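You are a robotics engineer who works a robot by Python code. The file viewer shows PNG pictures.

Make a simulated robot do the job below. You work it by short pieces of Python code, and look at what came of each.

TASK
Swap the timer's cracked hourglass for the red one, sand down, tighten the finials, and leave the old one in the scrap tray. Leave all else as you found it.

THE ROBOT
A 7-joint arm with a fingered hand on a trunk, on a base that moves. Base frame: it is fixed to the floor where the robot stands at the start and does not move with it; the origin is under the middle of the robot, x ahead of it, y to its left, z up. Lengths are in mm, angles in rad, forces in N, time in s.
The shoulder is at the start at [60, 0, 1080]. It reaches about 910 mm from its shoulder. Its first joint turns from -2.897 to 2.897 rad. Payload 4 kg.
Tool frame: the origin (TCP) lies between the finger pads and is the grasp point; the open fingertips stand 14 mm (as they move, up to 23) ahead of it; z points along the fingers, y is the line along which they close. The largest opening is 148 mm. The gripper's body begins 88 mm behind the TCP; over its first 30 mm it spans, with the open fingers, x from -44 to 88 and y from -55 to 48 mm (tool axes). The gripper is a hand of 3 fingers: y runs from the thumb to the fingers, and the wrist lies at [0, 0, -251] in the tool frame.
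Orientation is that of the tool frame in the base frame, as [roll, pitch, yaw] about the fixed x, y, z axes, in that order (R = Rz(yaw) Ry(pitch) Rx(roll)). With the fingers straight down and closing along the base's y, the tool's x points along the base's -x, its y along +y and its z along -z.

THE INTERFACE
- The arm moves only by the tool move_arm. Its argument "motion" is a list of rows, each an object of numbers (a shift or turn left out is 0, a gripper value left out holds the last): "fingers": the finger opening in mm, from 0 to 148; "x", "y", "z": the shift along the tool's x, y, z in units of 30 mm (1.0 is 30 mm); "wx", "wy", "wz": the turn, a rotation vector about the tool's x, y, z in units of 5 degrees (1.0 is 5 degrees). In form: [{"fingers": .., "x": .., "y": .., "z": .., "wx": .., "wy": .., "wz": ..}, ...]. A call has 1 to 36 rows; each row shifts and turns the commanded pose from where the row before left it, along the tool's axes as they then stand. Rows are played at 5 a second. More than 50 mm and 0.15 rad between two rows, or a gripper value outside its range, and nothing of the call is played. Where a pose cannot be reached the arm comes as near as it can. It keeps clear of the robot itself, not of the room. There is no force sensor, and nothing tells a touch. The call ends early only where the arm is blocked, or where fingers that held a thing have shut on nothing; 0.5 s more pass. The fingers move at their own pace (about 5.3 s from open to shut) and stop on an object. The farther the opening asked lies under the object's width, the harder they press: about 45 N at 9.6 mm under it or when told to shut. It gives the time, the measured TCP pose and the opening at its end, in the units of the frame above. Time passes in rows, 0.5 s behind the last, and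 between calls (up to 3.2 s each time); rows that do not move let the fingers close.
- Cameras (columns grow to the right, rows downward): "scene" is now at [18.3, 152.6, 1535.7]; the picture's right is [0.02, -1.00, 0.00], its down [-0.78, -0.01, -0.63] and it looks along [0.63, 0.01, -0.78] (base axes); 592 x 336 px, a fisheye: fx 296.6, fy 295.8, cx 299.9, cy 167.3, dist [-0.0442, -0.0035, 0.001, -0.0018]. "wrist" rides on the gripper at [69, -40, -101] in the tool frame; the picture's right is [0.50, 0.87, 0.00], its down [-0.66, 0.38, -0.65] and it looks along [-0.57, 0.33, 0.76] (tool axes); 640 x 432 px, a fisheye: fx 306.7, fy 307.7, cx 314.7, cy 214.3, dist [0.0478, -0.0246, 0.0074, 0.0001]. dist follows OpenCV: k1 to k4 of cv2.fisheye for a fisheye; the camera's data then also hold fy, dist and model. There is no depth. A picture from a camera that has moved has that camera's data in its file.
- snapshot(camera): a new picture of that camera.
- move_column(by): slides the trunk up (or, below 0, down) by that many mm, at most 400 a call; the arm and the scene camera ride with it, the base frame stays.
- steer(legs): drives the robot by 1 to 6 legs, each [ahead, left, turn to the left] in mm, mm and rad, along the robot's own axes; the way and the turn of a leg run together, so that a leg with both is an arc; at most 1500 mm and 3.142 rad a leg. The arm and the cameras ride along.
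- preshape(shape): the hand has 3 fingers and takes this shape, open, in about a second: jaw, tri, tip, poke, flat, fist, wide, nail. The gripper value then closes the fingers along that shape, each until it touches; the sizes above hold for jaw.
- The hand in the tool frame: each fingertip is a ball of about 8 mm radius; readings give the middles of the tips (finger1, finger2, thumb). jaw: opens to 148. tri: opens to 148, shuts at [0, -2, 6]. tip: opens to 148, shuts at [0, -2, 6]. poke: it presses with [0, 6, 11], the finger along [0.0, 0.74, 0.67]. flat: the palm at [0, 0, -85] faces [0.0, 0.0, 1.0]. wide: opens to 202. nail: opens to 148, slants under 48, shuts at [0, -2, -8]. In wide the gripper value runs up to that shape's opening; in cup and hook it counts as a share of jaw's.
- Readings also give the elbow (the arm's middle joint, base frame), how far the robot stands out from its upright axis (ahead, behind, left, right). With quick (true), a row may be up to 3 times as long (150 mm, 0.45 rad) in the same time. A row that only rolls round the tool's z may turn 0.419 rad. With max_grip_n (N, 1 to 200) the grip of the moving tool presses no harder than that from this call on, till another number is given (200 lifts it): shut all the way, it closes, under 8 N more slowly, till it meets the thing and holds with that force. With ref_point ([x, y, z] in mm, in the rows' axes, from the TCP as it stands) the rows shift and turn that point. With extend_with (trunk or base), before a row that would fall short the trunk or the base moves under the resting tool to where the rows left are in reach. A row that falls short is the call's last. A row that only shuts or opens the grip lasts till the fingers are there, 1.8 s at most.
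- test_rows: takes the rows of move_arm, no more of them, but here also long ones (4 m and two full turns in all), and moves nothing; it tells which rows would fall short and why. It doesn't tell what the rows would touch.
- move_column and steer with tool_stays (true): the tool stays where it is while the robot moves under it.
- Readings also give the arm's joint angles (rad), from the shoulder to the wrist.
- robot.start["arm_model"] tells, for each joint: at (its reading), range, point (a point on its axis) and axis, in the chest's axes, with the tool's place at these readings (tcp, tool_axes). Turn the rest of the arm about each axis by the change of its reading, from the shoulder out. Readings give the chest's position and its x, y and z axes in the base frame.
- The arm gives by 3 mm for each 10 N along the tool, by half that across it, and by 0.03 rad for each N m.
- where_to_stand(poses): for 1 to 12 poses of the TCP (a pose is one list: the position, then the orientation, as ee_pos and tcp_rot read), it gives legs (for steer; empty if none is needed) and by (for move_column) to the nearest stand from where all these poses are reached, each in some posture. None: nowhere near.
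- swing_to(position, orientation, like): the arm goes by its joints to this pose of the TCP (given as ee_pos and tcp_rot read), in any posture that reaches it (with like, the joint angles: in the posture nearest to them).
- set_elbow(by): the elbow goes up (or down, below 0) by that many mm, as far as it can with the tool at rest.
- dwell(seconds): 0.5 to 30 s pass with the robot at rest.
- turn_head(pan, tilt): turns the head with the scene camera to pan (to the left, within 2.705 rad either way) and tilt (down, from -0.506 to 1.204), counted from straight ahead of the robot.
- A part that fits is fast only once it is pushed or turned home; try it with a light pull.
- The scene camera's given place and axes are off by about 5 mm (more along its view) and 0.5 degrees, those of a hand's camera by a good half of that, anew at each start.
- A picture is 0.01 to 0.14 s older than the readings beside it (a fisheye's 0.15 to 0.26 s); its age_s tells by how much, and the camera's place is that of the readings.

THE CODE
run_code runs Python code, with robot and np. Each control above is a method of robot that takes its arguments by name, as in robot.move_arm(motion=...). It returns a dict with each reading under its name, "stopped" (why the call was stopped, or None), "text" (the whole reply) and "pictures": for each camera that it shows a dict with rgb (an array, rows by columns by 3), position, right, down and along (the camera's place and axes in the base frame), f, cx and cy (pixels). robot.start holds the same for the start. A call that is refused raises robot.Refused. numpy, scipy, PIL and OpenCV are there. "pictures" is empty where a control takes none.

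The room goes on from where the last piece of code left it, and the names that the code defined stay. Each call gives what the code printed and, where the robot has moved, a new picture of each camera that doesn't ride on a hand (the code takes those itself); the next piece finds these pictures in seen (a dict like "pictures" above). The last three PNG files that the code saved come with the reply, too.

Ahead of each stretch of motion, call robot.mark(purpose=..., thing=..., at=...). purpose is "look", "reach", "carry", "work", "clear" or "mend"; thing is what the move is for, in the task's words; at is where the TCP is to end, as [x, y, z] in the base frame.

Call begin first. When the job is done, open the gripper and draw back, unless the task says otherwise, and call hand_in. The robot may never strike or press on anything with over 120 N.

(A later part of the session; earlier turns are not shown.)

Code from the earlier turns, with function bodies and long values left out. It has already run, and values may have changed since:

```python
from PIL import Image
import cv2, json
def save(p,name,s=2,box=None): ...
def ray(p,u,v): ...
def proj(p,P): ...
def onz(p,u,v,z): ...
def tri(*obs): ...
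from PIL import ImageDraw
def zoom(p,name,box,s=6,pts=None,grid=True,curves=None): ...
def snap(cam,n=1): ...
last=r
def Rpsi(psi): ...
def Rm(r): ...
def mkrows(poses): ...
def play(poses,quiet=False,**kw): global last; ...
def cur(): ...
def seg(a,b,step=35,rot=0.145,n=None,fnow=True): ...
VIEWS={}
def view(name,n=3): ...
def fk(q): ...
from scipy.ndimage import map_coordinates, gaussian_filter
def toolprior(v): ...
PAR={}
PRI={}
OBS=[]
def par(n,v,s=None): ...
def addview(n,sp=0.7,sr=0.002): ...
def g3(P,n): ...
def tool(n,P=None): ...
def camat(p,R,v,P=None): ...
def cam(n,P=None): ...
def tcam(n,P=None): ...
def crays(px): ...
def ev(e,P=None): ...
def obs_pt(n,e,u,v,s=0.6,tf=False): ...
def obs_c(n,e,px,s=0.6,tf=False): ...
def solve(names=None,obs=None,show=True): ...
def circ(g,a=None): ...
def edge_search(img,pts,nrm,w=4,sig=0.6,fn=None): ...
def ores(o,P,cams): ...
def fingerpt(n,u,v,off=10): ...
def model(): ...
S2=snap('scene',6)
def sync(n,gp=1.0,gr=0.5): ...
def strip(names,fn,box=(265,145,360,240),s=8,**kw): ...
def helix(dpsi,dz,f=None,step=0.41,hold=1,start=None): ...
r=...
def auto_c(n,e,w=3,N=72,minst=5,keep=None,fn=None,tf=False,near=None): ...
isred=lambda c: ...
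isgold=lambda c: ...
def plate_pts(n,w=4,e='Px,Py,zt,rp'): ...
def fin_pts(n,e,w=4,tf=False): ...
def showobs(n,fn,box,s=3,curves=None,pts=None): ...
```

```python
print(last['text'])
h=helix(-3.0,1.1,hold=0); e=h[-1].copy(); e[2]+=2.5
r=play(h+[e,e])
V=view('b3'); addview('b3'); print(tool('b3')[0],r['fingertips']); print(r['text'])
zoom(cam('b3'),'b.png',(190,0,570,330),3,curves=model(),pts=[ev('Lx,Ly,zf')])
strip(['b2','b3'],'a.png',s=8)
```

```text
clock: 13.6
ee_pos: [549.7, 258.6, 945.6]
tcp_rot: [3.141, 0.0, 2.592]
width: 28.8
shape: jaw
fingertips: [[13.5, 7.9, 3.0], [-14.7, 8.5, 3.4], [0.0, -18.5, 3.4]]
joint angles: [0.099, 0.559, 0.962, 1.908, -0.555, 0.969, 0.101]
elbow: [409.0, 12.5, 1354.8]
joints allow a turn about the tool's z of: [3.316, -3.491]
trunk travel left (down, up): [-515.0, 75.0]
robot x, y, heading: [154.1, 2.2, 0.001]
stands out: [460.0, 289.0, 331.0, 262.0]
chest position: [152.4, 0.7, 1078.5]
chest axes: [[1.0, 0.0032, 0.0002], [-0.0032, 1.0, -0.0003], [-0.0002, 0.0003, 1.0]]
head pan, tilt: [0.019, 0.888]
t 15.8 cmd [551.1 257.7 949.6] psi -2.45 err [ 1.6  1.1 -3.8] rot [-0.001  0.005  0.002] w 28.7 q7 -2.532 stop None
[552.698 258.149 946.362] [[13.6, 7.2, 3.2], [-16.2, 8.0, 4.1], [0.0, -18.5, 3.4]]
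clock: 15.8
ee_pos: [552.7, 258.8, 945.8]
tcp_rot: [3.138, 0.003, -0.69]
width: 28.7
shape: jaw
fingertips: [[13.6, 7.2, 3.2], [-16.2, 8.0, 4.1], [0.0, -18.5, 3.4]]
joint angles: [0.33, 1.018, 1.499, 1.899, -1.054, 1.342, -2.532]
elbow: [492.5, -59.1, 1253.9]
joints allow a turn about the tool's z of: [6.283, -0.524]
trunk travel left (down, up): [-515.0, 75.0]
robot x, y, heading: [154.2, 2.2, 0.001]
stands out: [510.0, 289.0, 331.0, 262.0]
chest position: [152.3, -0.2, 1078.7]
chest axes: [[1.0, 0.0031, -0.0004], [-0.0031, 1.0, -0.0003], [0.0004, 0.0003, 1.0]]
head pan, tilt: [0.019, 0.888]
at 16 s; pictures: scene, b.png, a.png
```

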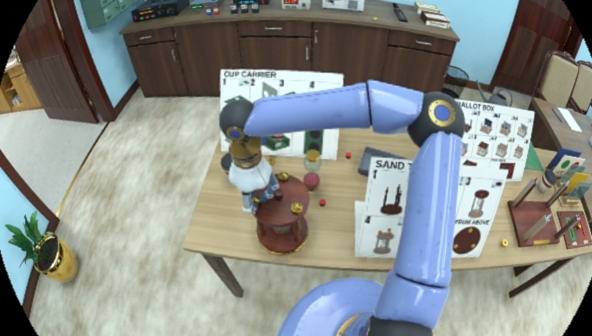

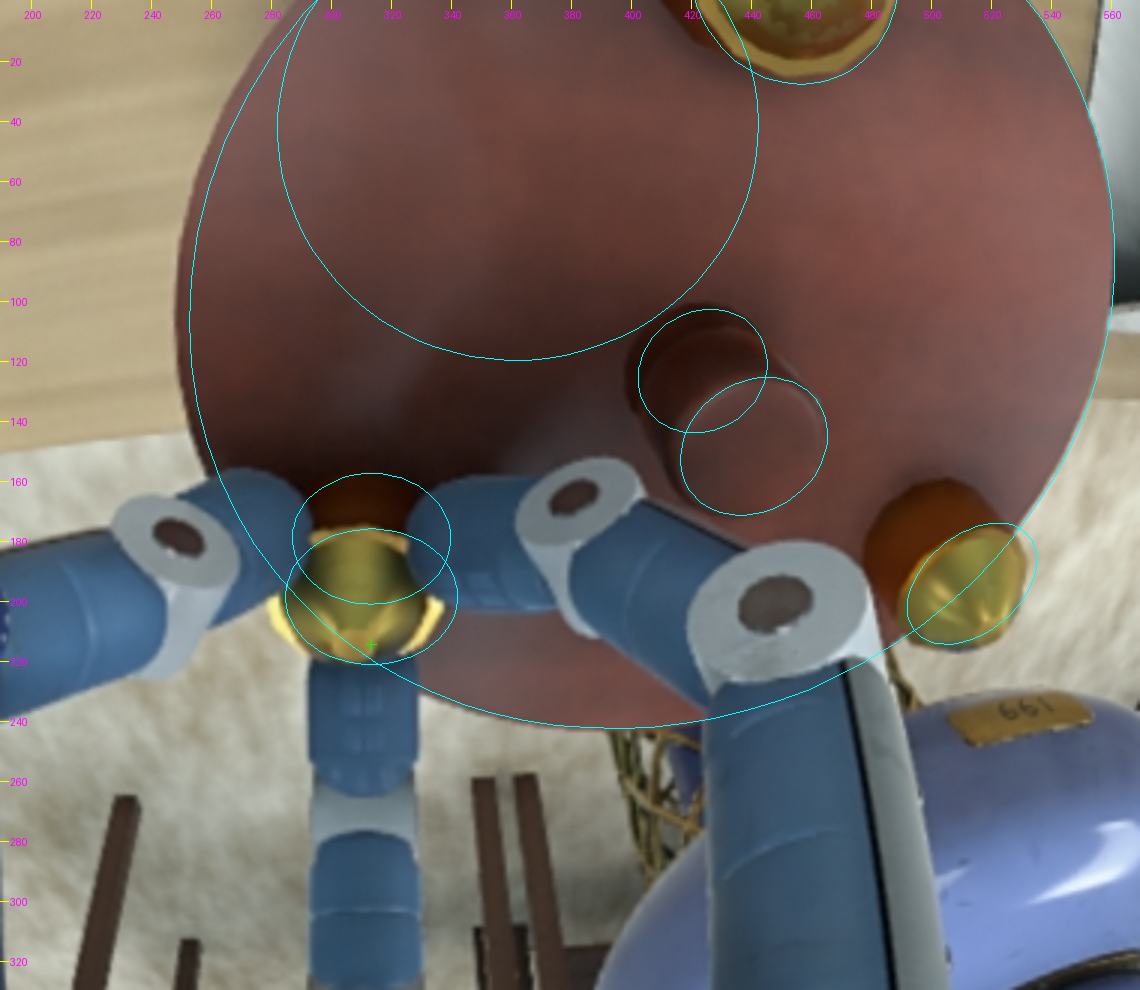

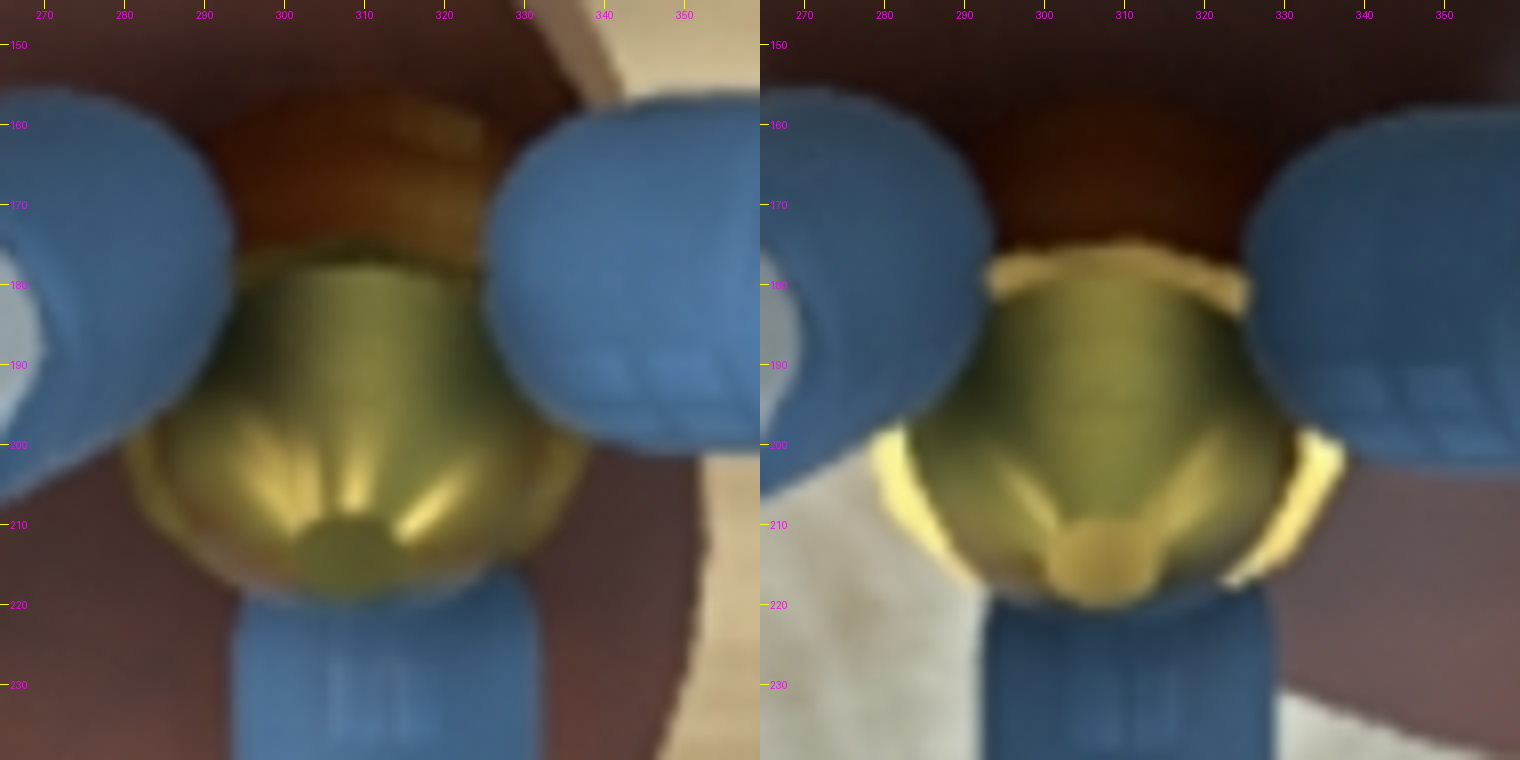

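```python
def fitview(n,fins='RB',extra=(),names=(),loose=3,ryaw=0.02,plate=True):
    for i in range(3): PRI[n+'.p%d'%i]=(0,loose)
    PRI[n+'.r2']=(0,ryaw); nm=[n+'.p%d'%i for i in range(3)]+[n+'.r%d'%i for i in range(3)]+list(names)
    for w in (8,4,2.5):
        OBS[:]=[o for o in OBS if o['n']!=n]
        if plate: obs_c(n,'Px,Py,zt,rp',plate_pts(n,w),1.0)
        for k in fins:
            q=fin_pts(n,'%sx,%sy,zs,rf'%(k,k),w)
            if len(q)>8: obs_c(n,'%sx,%sy,zs,rf'%(k,k),q,1.5)
        for x in extra: (obs_pt if len(x)==3 else obs_c)(n,*x)
        solve(nm,[o for o in OBS if o['n']==n],show=False)
    p,R=tool(n); print(n,'tool',p,'vs reading',g3(PAR,n+'.p'),g3(PAR,n+'.r'),'z',R[:,2],{k:round(PAR[k],2) for k in names})
par('d3',1); fitview('b3',extra=[('Lx,Ly,zf+d3',307.3,214.6)],names=['d3'])
showobs('b3','a.png',(0,0,640,432),2.4,model())
for n,u,v in (('b2',77,62),('a1',206.5,184)): print(onz(cam(n),u,v,745))
```

```text
b3 tool [550.309 255.902 945.046] vs reading [-2.389 -2.247 -1.317] [-0.    -0.     0.023] z [-0.004 -0.001 -1.   ] {'d3': np.float64(1.06)}
[494.897  -1.488 745.   ]
[495.218  -3.407 745.   ]
at 16 s; pictures: a.png
```

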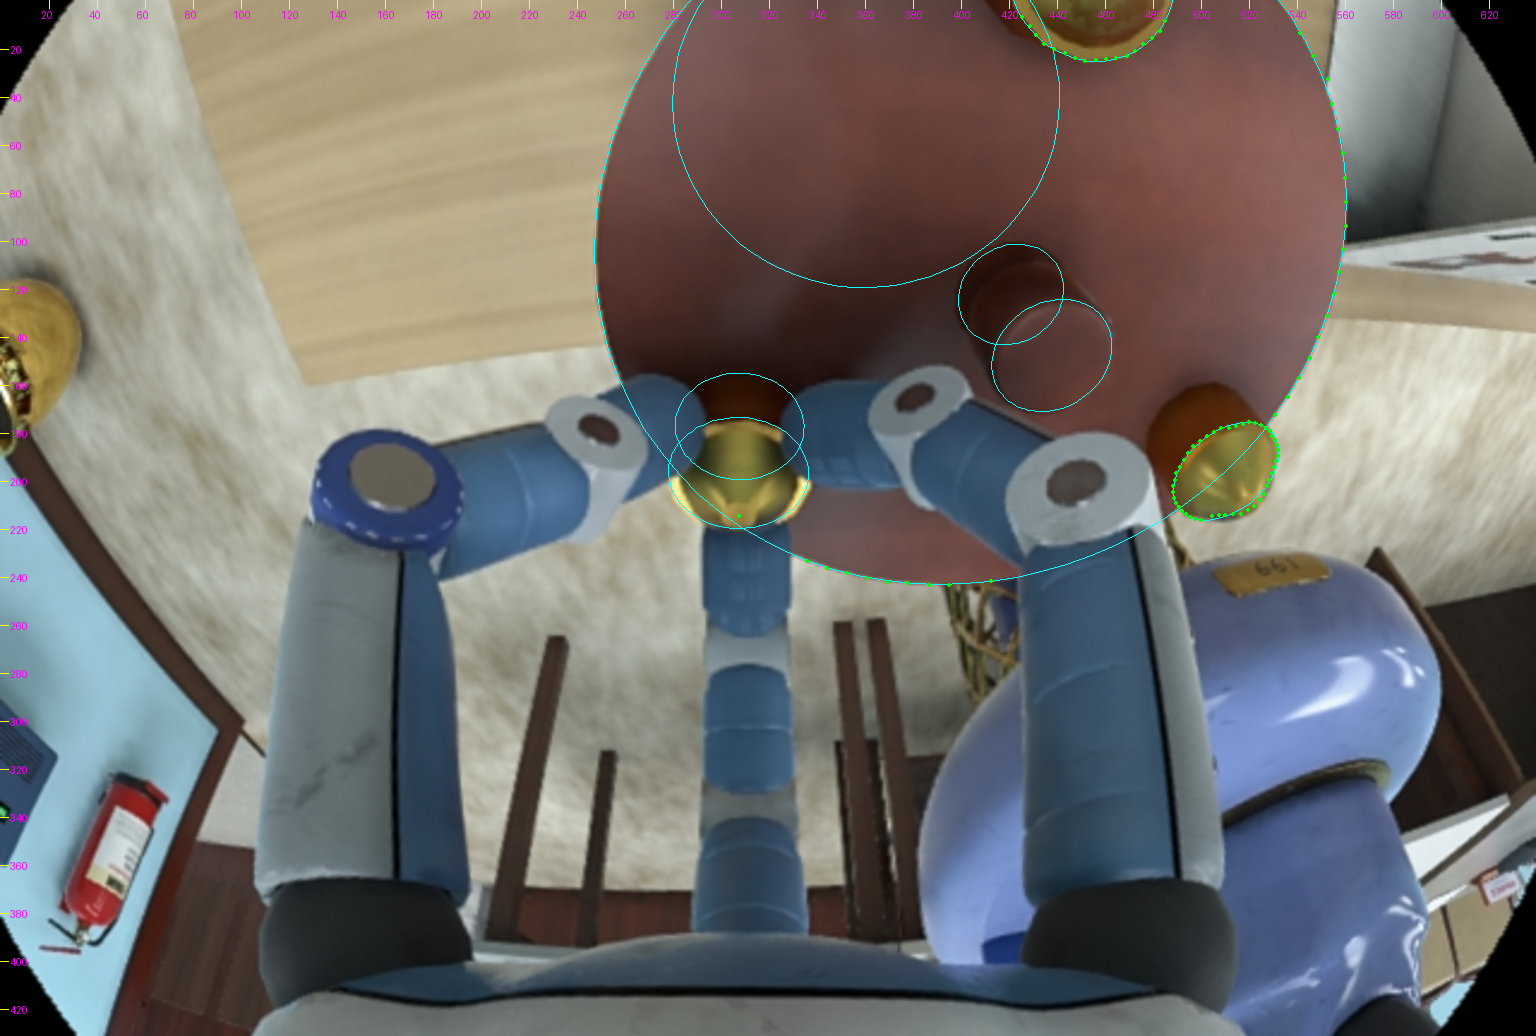

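```python
def rawcam(n): v=VIEWS[n]; return camat(v['tp'],v['tR'],v)
def corner(img,u,v,w=4):
    g=cv2.cvtColor(img,cv2.COLOR_RGB2GRAY); g=(img[...,0].astype(np.float32)-img[...,2]); return cv2.cornerSubPix(g,np.array([[[u,v]]],np.float32),(w,w),(-1,-1),(3,50,0.01))[0,0]
for n,u,v in (('a3',111,87),('a4b',113,137),('b0',113,139),('b3',127,160)):
    q=corner(VIEWS[n]['rgb'],u,v,5); print(n,q,onz(rawcam(n),*q,745),onz(cam(n),*q,745))
S3=snap('scene',6)
a=zoom(S2,'tmp.jpg',(235,165,325,265),9);b=zoom(S3,'tmp.jpg',(235,165,325,265),9)
M=Image.new('RGB',(a.width*2,a.height));M.paste(a,(0,0));M.paste(b,(a.width,0));M.save('a.png')
def shift(A,B,box):
    a=cv2.cvtColor(A['rgb'],cv2.COLOR_RGB2GRAY).astype(np.float32);b=cv2.cvtColor(B['rgb'],cv2.COLOR_RGB2GRAY).astype(np.float32)
    W=np.array([[1,0,box[0]],[0,1,box[1]]],np.float32); cc,W=cv2.findTransformECC(a[box[1]:box[3],box[0]:box[2]].copy(),b,W,cv2.MOTION_TRANSLATION,(3,100,1e-6),None,1); return (W[:,2]-box[:2]).round(2),round(cc,3)
print('R',shift(S2,S3,(286,198,312,222)),'base',shift(S2,S3,(255,232,312,258)),'bead',shift(S2,S3,(314,194,330,210)))
```

```text
a3 [110.178  86.422] [516.965 505.867 745.   ] [503.155 503.633 745.   ]
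a4b [112.898 137.136] [504.528 502.487 745.   ] [503.641 504.403 745.   ]
b0 [111.347 140.312] [502.205 504.545 745.   ] [504.069 504.36  745.   ]
b3 [127.385 160.462] [501.03  504.994 745.   ] [493.768 500.197 745.   ]
R (array([-0.76, -0.17]), 0.928) base (array([-0.91, -0.58]), 0.976) bead (array([ 0.14, -0.32]), 0.992)
at 16 s; pictures: a.png
```

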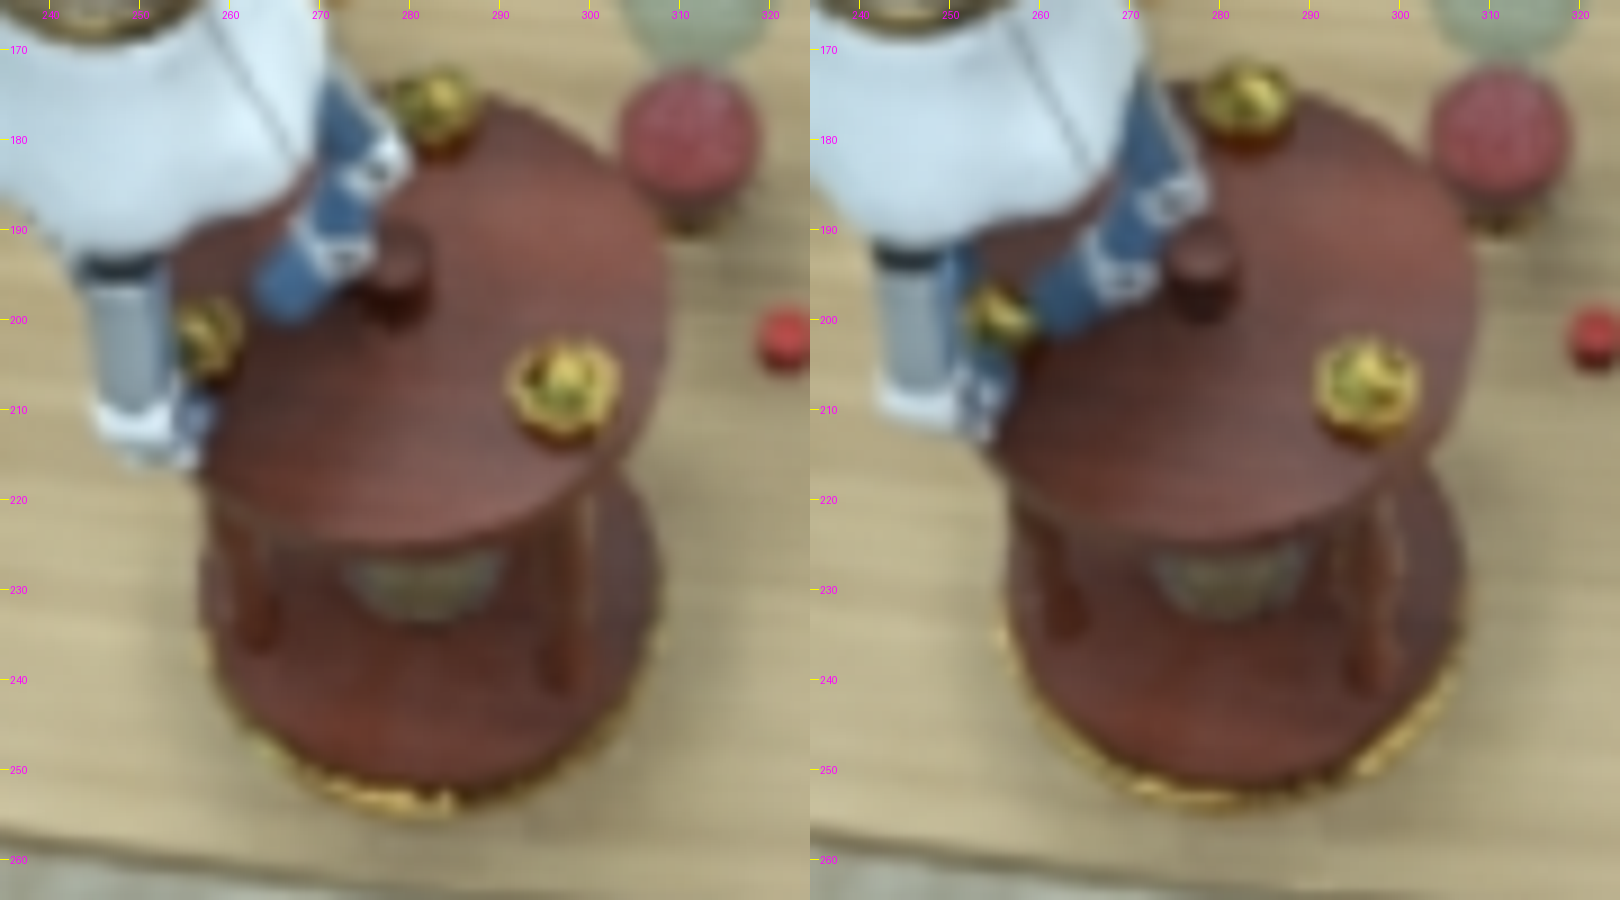

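```python
a=np.array([552.2,259.3,947.5,-2.45,0]); b=a.copy(); b[4]=34
h=helix(6.05,0.5,start=b,hold=0); e=h[-1].copy(); e[2]=945.7
r=play([a,b]+h+[e,e])
V=view('c0'); addview('c0'); print(tool('c0')[0],r['fingertips'],r['elbow'])
zoom(cam('c0'),'b.png',(190,0,570,330),3,curves=model(),pts=[ev('Lx,Ly,zf')])
strip(['c0'],'a.png',s=8,pts=[[0,0,-8]])
```

```text
t 20.5 cmd [552.2 259.3 945.7] psi 3.60 err [1.4 0.5 0.5] rot [ 0.    -0.001 -0.004] w 32.9 q7 2.796 stop None
[553.606 259.381 945.788] [[15.1, 9.1, 2.5], [-18.7, 10.2, 4.7], [-0.2, -19.9, 3.0]] [352.1, 75.9, 1375.7]
at 20 s; pictures: scene, b.png, a.png
```

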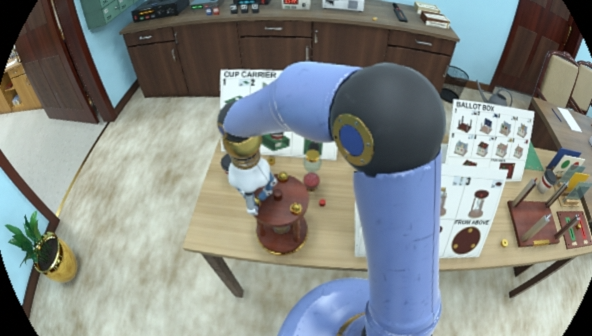

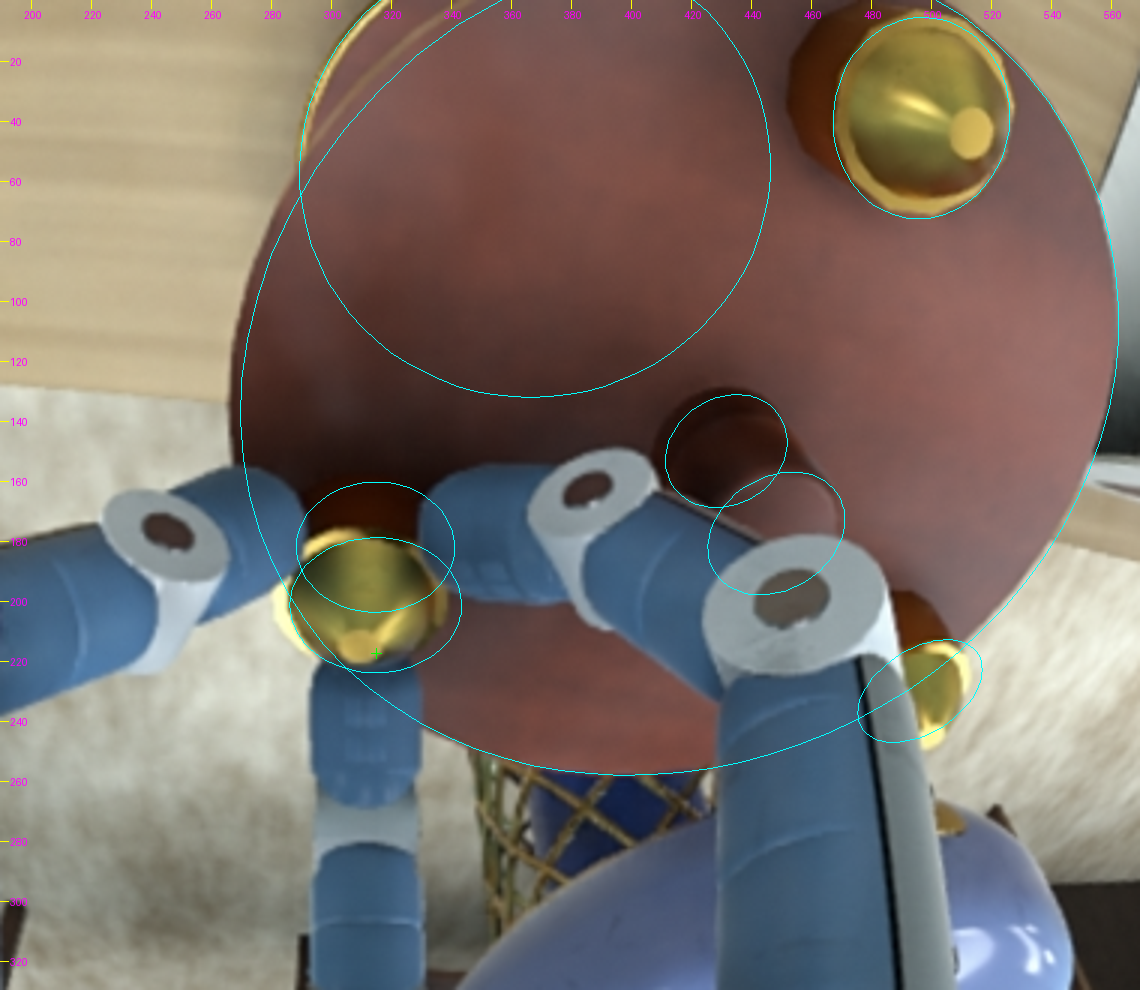

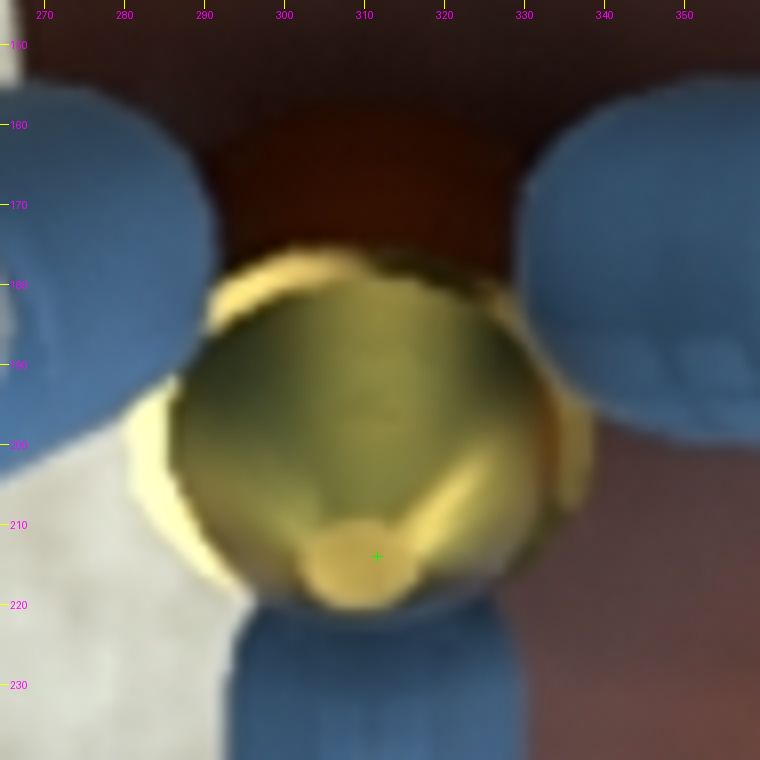

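```python
par('d4',1); fitview('c0',fins='B',extra=[('Lx,Ly,zf+d4',309.5,215),('Bx,By,zf',513,43.8)],names=['d4'])
par('d5',0); fitview('b0',fins='B',extra=[('Lx,Ly,zf+d5',310,216.7),('Bx,By,zf',495,14.5)],names=['d5'])
fitview('b3',fins='B',extra=[('Lx,Ly,zf+d3',307.3,214.6)],names=['d3'])
fitview('b1',fins='B',extra=[('Lx,Ly,zf+d5',309.5,216),('Bx,By,zf',537.5,105)],names=['d5'])
showobs('c0','a.png',(190,0,570,330),4,model())
print(last['text'])
```

```text
c0 tool [551.352 257.125 945.157] vs reading [-2.255 -2.256 -0.631] [-0.    -0.     0.026] z [ 0.002 -0.001 -1.   ] {'d4': np.float64(0.69)}
b0 tool [551.143 257.169 943.253] vs reading [-0.197 -0.317 -0.577] [ 0.    -0.    -0.006] z [-0.001 -0.004 -1.   ] {'d5': np.float64(-0.09)}
b3 tool [550.466 256.04  944.99 ] vs reading [-2.232 -2.109 -1.373] [-0.001 -0.001  0.02 ] z [-0.004 -0.002 -1.   ] {'d3': np.float64(0.85)}
b1 tool [551.396 257.278 943.573] vs reading [ 0.347 -0.512 -0.142] [-0.    -0.001 -0.012] z [ 0.001 -0.005 -1.   ] {'d5': np.float64(-0.12)}
clock: 20.5
ee_pos: [553.6, 259.8, 946.2]
tcp_rot: [-3.141, -0.001, -0.462]
width: 32.9
shape: jaw
fingertips: [[15.1, 9.1, 2.5], [-18.7, 10.2, 4.7], [-0.2, -19.9, 3.0]]
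joint angles: [-0.436, 0.389, 0.257, 1.897, -0.129, 0.871, 2.796]
elbow: [352.1, 75.9, 1375.7]
joints allow a turn about the tool's z of: [0.349, -6.283]
trunk travel left (down, up): [-515.0, 75.0]
robot x, y, heading: [154.2, 2.2, 0.001]
stands out: [510.0, 289.0, 330.0, 262.0]
chest position: [152.1, -0.4, 1079.2]
chest axes: [[1.0, 0.0032, -0.0002], [-0.0032, 1.0, -0.0001], [0.0002, 0.0001, 1.0]]
head pan, tilt: [0.019, 0.888]
at 20 s; pictures: a.png
```

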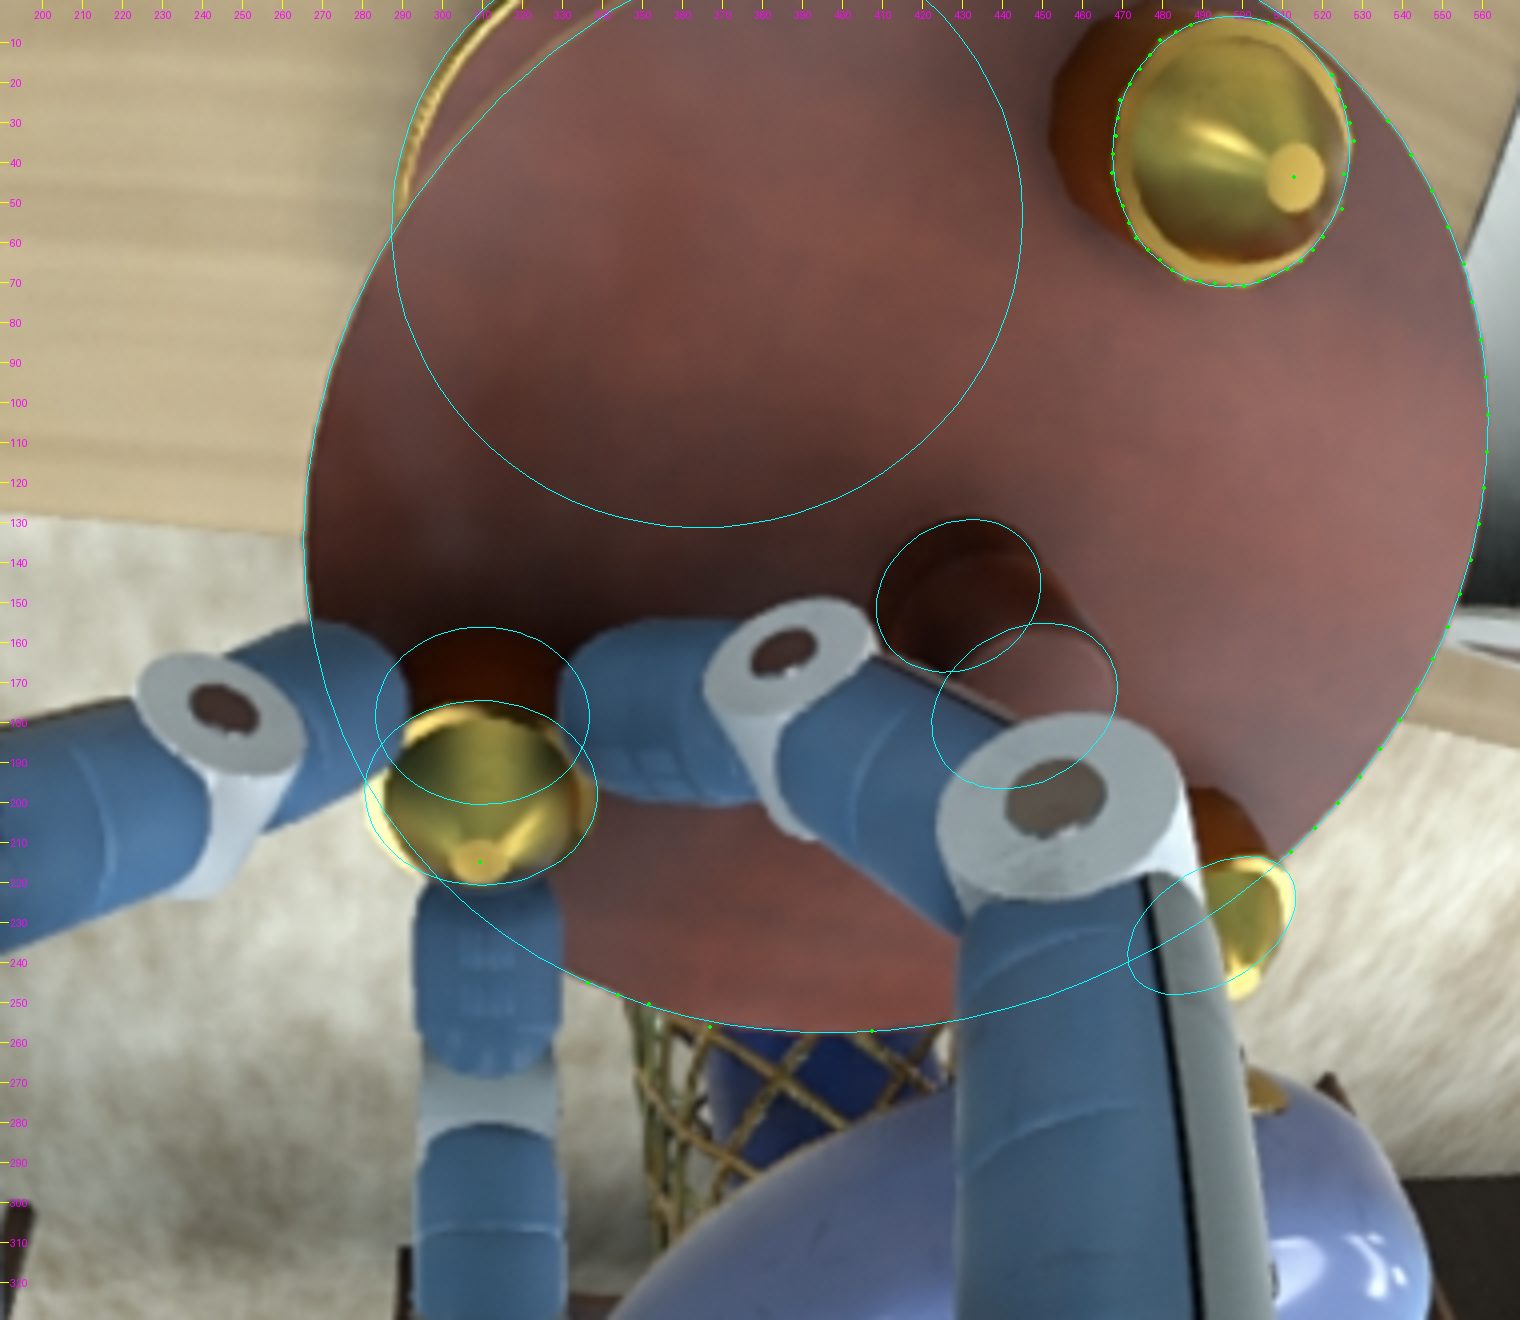

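```python
a=cur(); a[4]=0
h=helix(-6.2,1.0,start=a,hold=0,step=0.415); e=h[-1].copy(); e[2]+=2
r=play([a]+h+[e,e],max_grip_n=15)
V=view('c1'); addview('c1'); print(tool('c1')[0],r['fingertips'],r['elbow'])
fitview('c1',fins='B')
zoom(cam('c1'),'b.png',(190,0,570,330),3,curves=model(),pts=[ev('Lx,Ly,zf')])
zoom(cam('c1'),'a.png',(265,145,360,240),9,pts=[ev('Lx,Ly,zf+%d'%i) for i in (0,2,4)])
```

```text
t 24.7 cmd [552.2 259.3 948.7] psi -2.60 err [ 0.8  0.8 -1.5] rot [ 0.     0.001 -0.004] w 27.8 q7 -2.662 stop None
[553.255 259.603 946.769] [[13.1, 9.0, 4.6], [-16.0, 8.3, 4.4], [-0.5, -19.1, 3.7]] [500.0, -54.7, 1249.7]
c1 tool [550.214 256.197 946.353] vs reading [-3.041 -3.405 -0.415] [-0.    -0.     0.036] z [-0.001  0.    -1.   ] {}
at 25 s; pictures: scene, b.png, a.png
```

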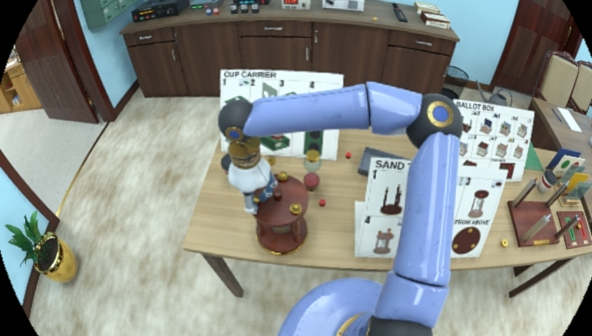

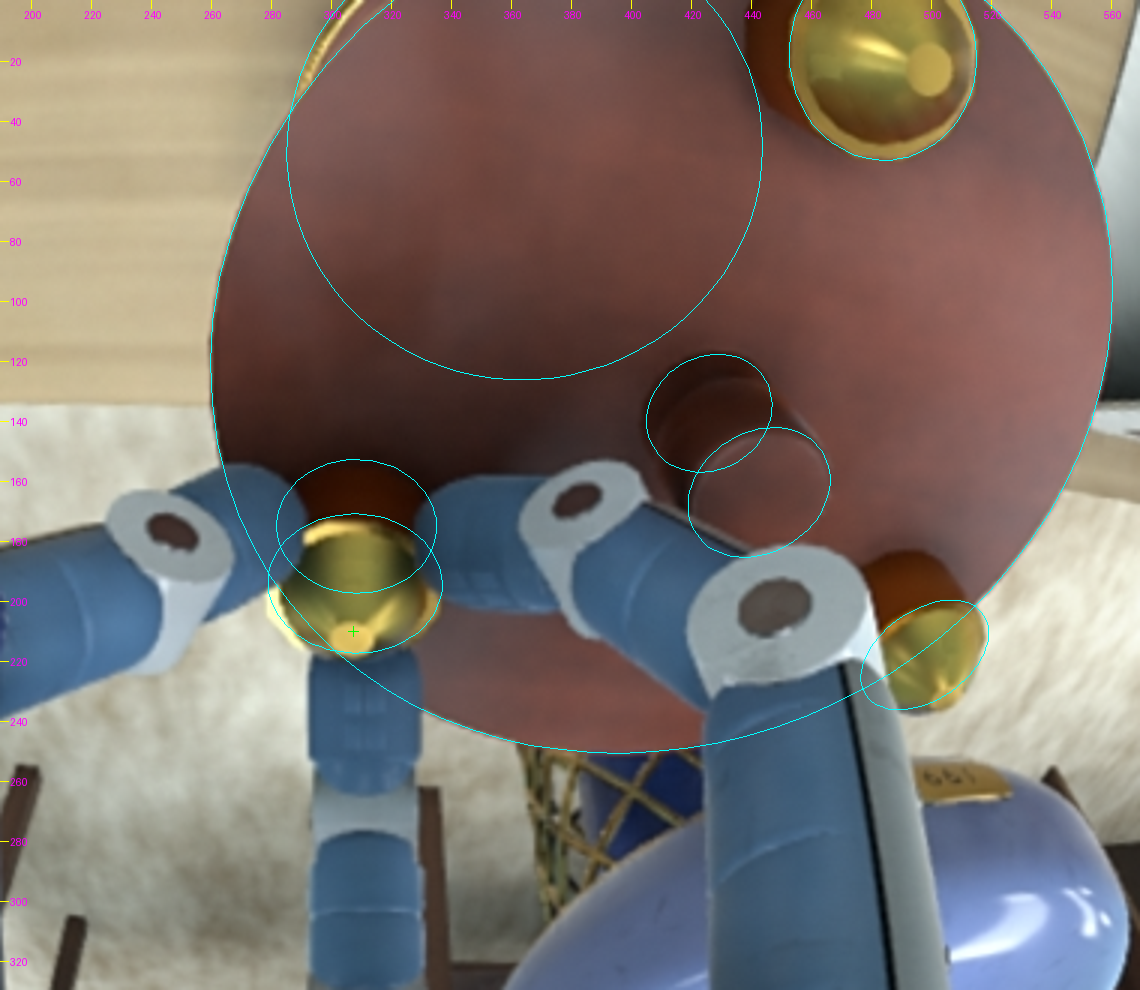

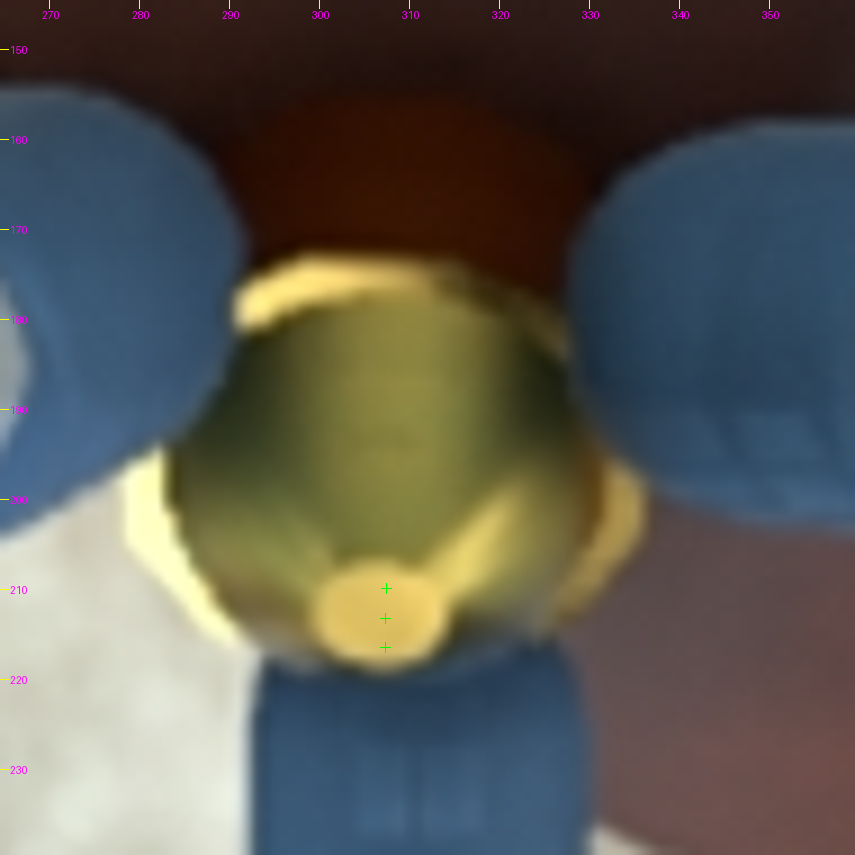

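```python
def stroke(x,y,z,hi=3.6,lo=-2.62,op=38,pull=0,dz=1.0):
    a=cur(); a[4]=op
    b=np.array([x,y,z+2.0,a[3],op]); 
    n=int(np.ceil(abs(hi-a[3])/0.415))
    h=[a+(np.array([x,y,z+1.0,hi,op])-a)*(i+1)/n for i in range(n)]
    e=np.array([x,y,z,hi,op]); g=e.copy(); g[4]=0
    u=helix(lo-hi,dz,start=g,hold=0,step=0.415)
    out=[a]+h+[e,g]+u
    if pull: q=u[-1].copy(); q[2]+=pull; out+=[q,q]
    return out
rows=stroke(552.3,259.8,946.7,pull=2)
r=play(rows[:17]); print(r['fingertips'])
V=view('c2a',1)
r=play(rows[17:])
V=view('c2'); addview('c2'); print(tool('c2')[0],r['fingertips'],r['elbow'])
fitview('c2',fins='B',ryaw=0.05,loose=5)
zoom(cam('c2'),'b.png',(190,0,570,330),3,curves=model(),pts=[ev('Lx,Ly,zf')])
zoom(cam('c2'),'a.png',(265,145,360,240),9,pts=[ev('Lx,Ly,zf+%d'%i) for i in (0,2,4)])
strip(['c2a'],'c.png',s=6)
```

```text
t 29.4 cmd [552.3 259.8 946.7] psi 3.60 err [ 1.9  1.7 -0.1] rot [-0.    -0.002 -0.006] w 37.8 q7 2.806 stop None
[[22.8, 12.8, 5.9], [-22.8, 14.1, 6.1], [0.4, -27.5, 5.9]]
t 34.2 cmd [552.3 259.8 949.7] psi -2.62 err [ 0.3  1.1 -3.2] rot [ 0.     0.006 -0.   ] w 22.0 q7 -2.688 stop None
[552.783 259.944 946.927] [[12.0, 7.5, 5.0], [-15.7, 7.8, 5.9], [0.3, -19.4, 7.0]] [502.0, -59.6, 1246.0]
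c2 tool [550.326 253.352 946.171] vs reading [-2.456 -6.591 -0.755] [-0.    -0.001  0.041] z [-0.005  0.001 -1.   ] {}
at 34 s; pictures: scene, b.png, a.png, c.png
```

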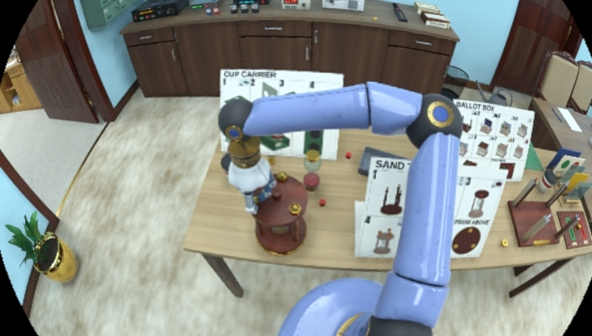

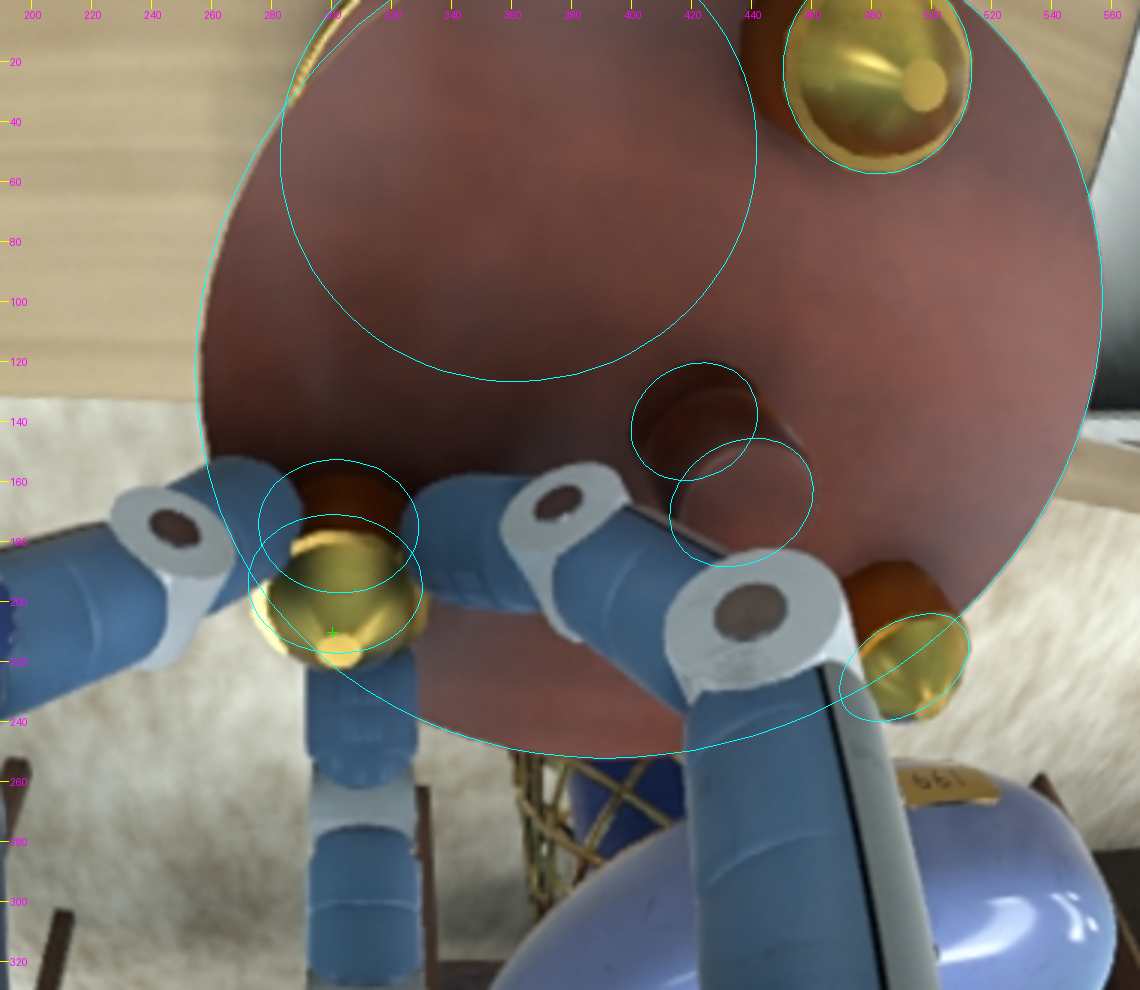

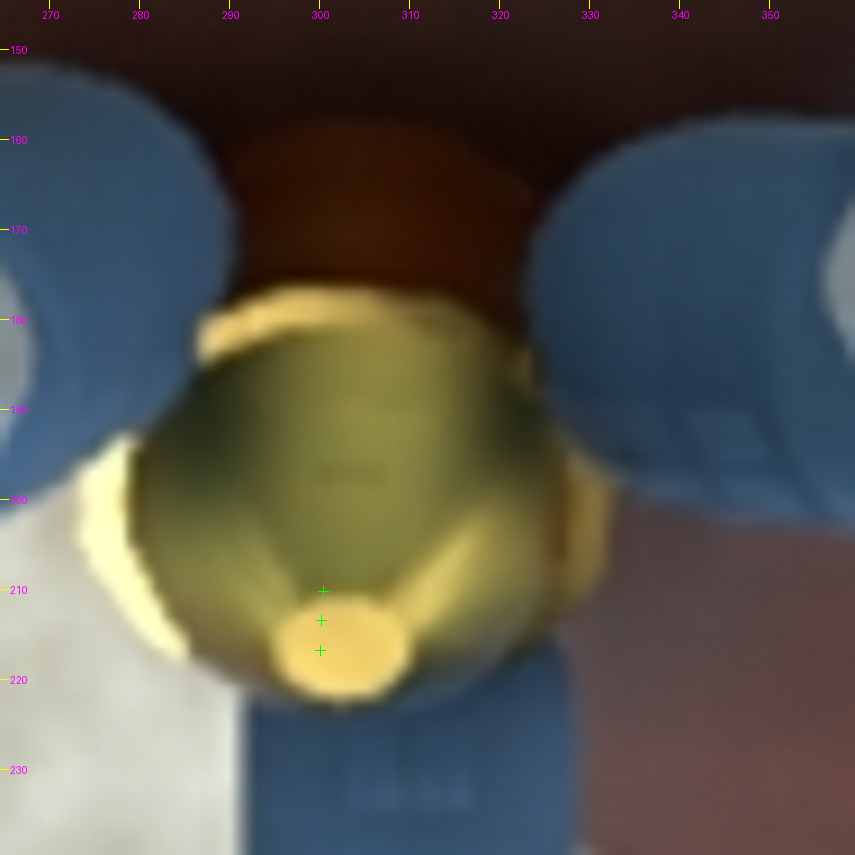

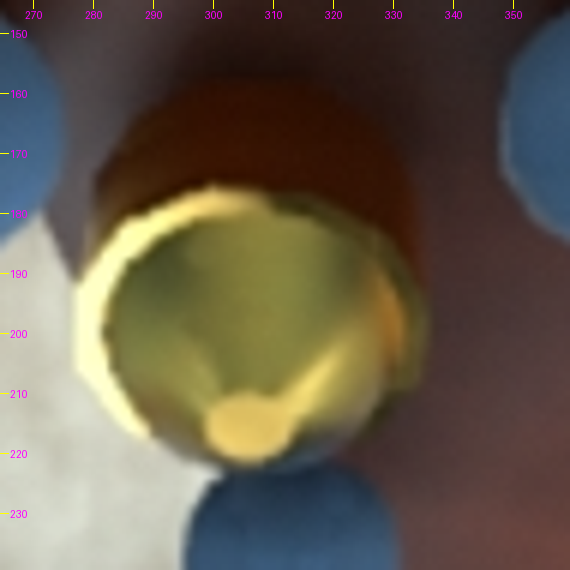

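```python
a=cur(); r=play([a+[0,0.5,2.5,0,0],a+[0,0.8,5,0,0],a+[0,0.8,5,0,0]])
V=view('c3'); addview('c3'); print(tool('c3')[0],r['fingertips'],r['elbow'])
for i in range(3): PAR['c3.p%d'%i]=PAR['c2.p%d'%i]
PAR['c3.r2']=PAR['c2.r2']
fitview('c3',fins='B',ryaw=0.05,loose=5)
zoom(cam('c3'),'b.png',(190,0,570,330),3,curves=model(),pts=[ev('Lx,Ly,zf')])
zoom(cam('c3'),'a.png',(265,145,360,240),9,pts=[ev('Lx,Ly,zf+%d'%i) for i in (0,2,4,6,8,10)])
```

```text
t 35.3 cmd [552.3 260.6 954.7] psi -2.62 err [ 0.7 -0.2 -3.2] rot [-0.004  0.    -0.003] w 21.1 q7 -2.674 stop None
[552.714 259.741 950.939] [[14.0, 7.4, 4.6], [-15.3, 8.8, 6.4], [-0.2, -19.1, 4.2]] [501.3, -57.1, 1247.3]
c3 tool [549.786 253.593 948.591] vs reading [-2.928 -6.148 -2.349] [-0.     0.     0.045] z [ 0.002 -0.004 -1.   ] {}
at 35 s; pictures: scene, b.png, a.png
```

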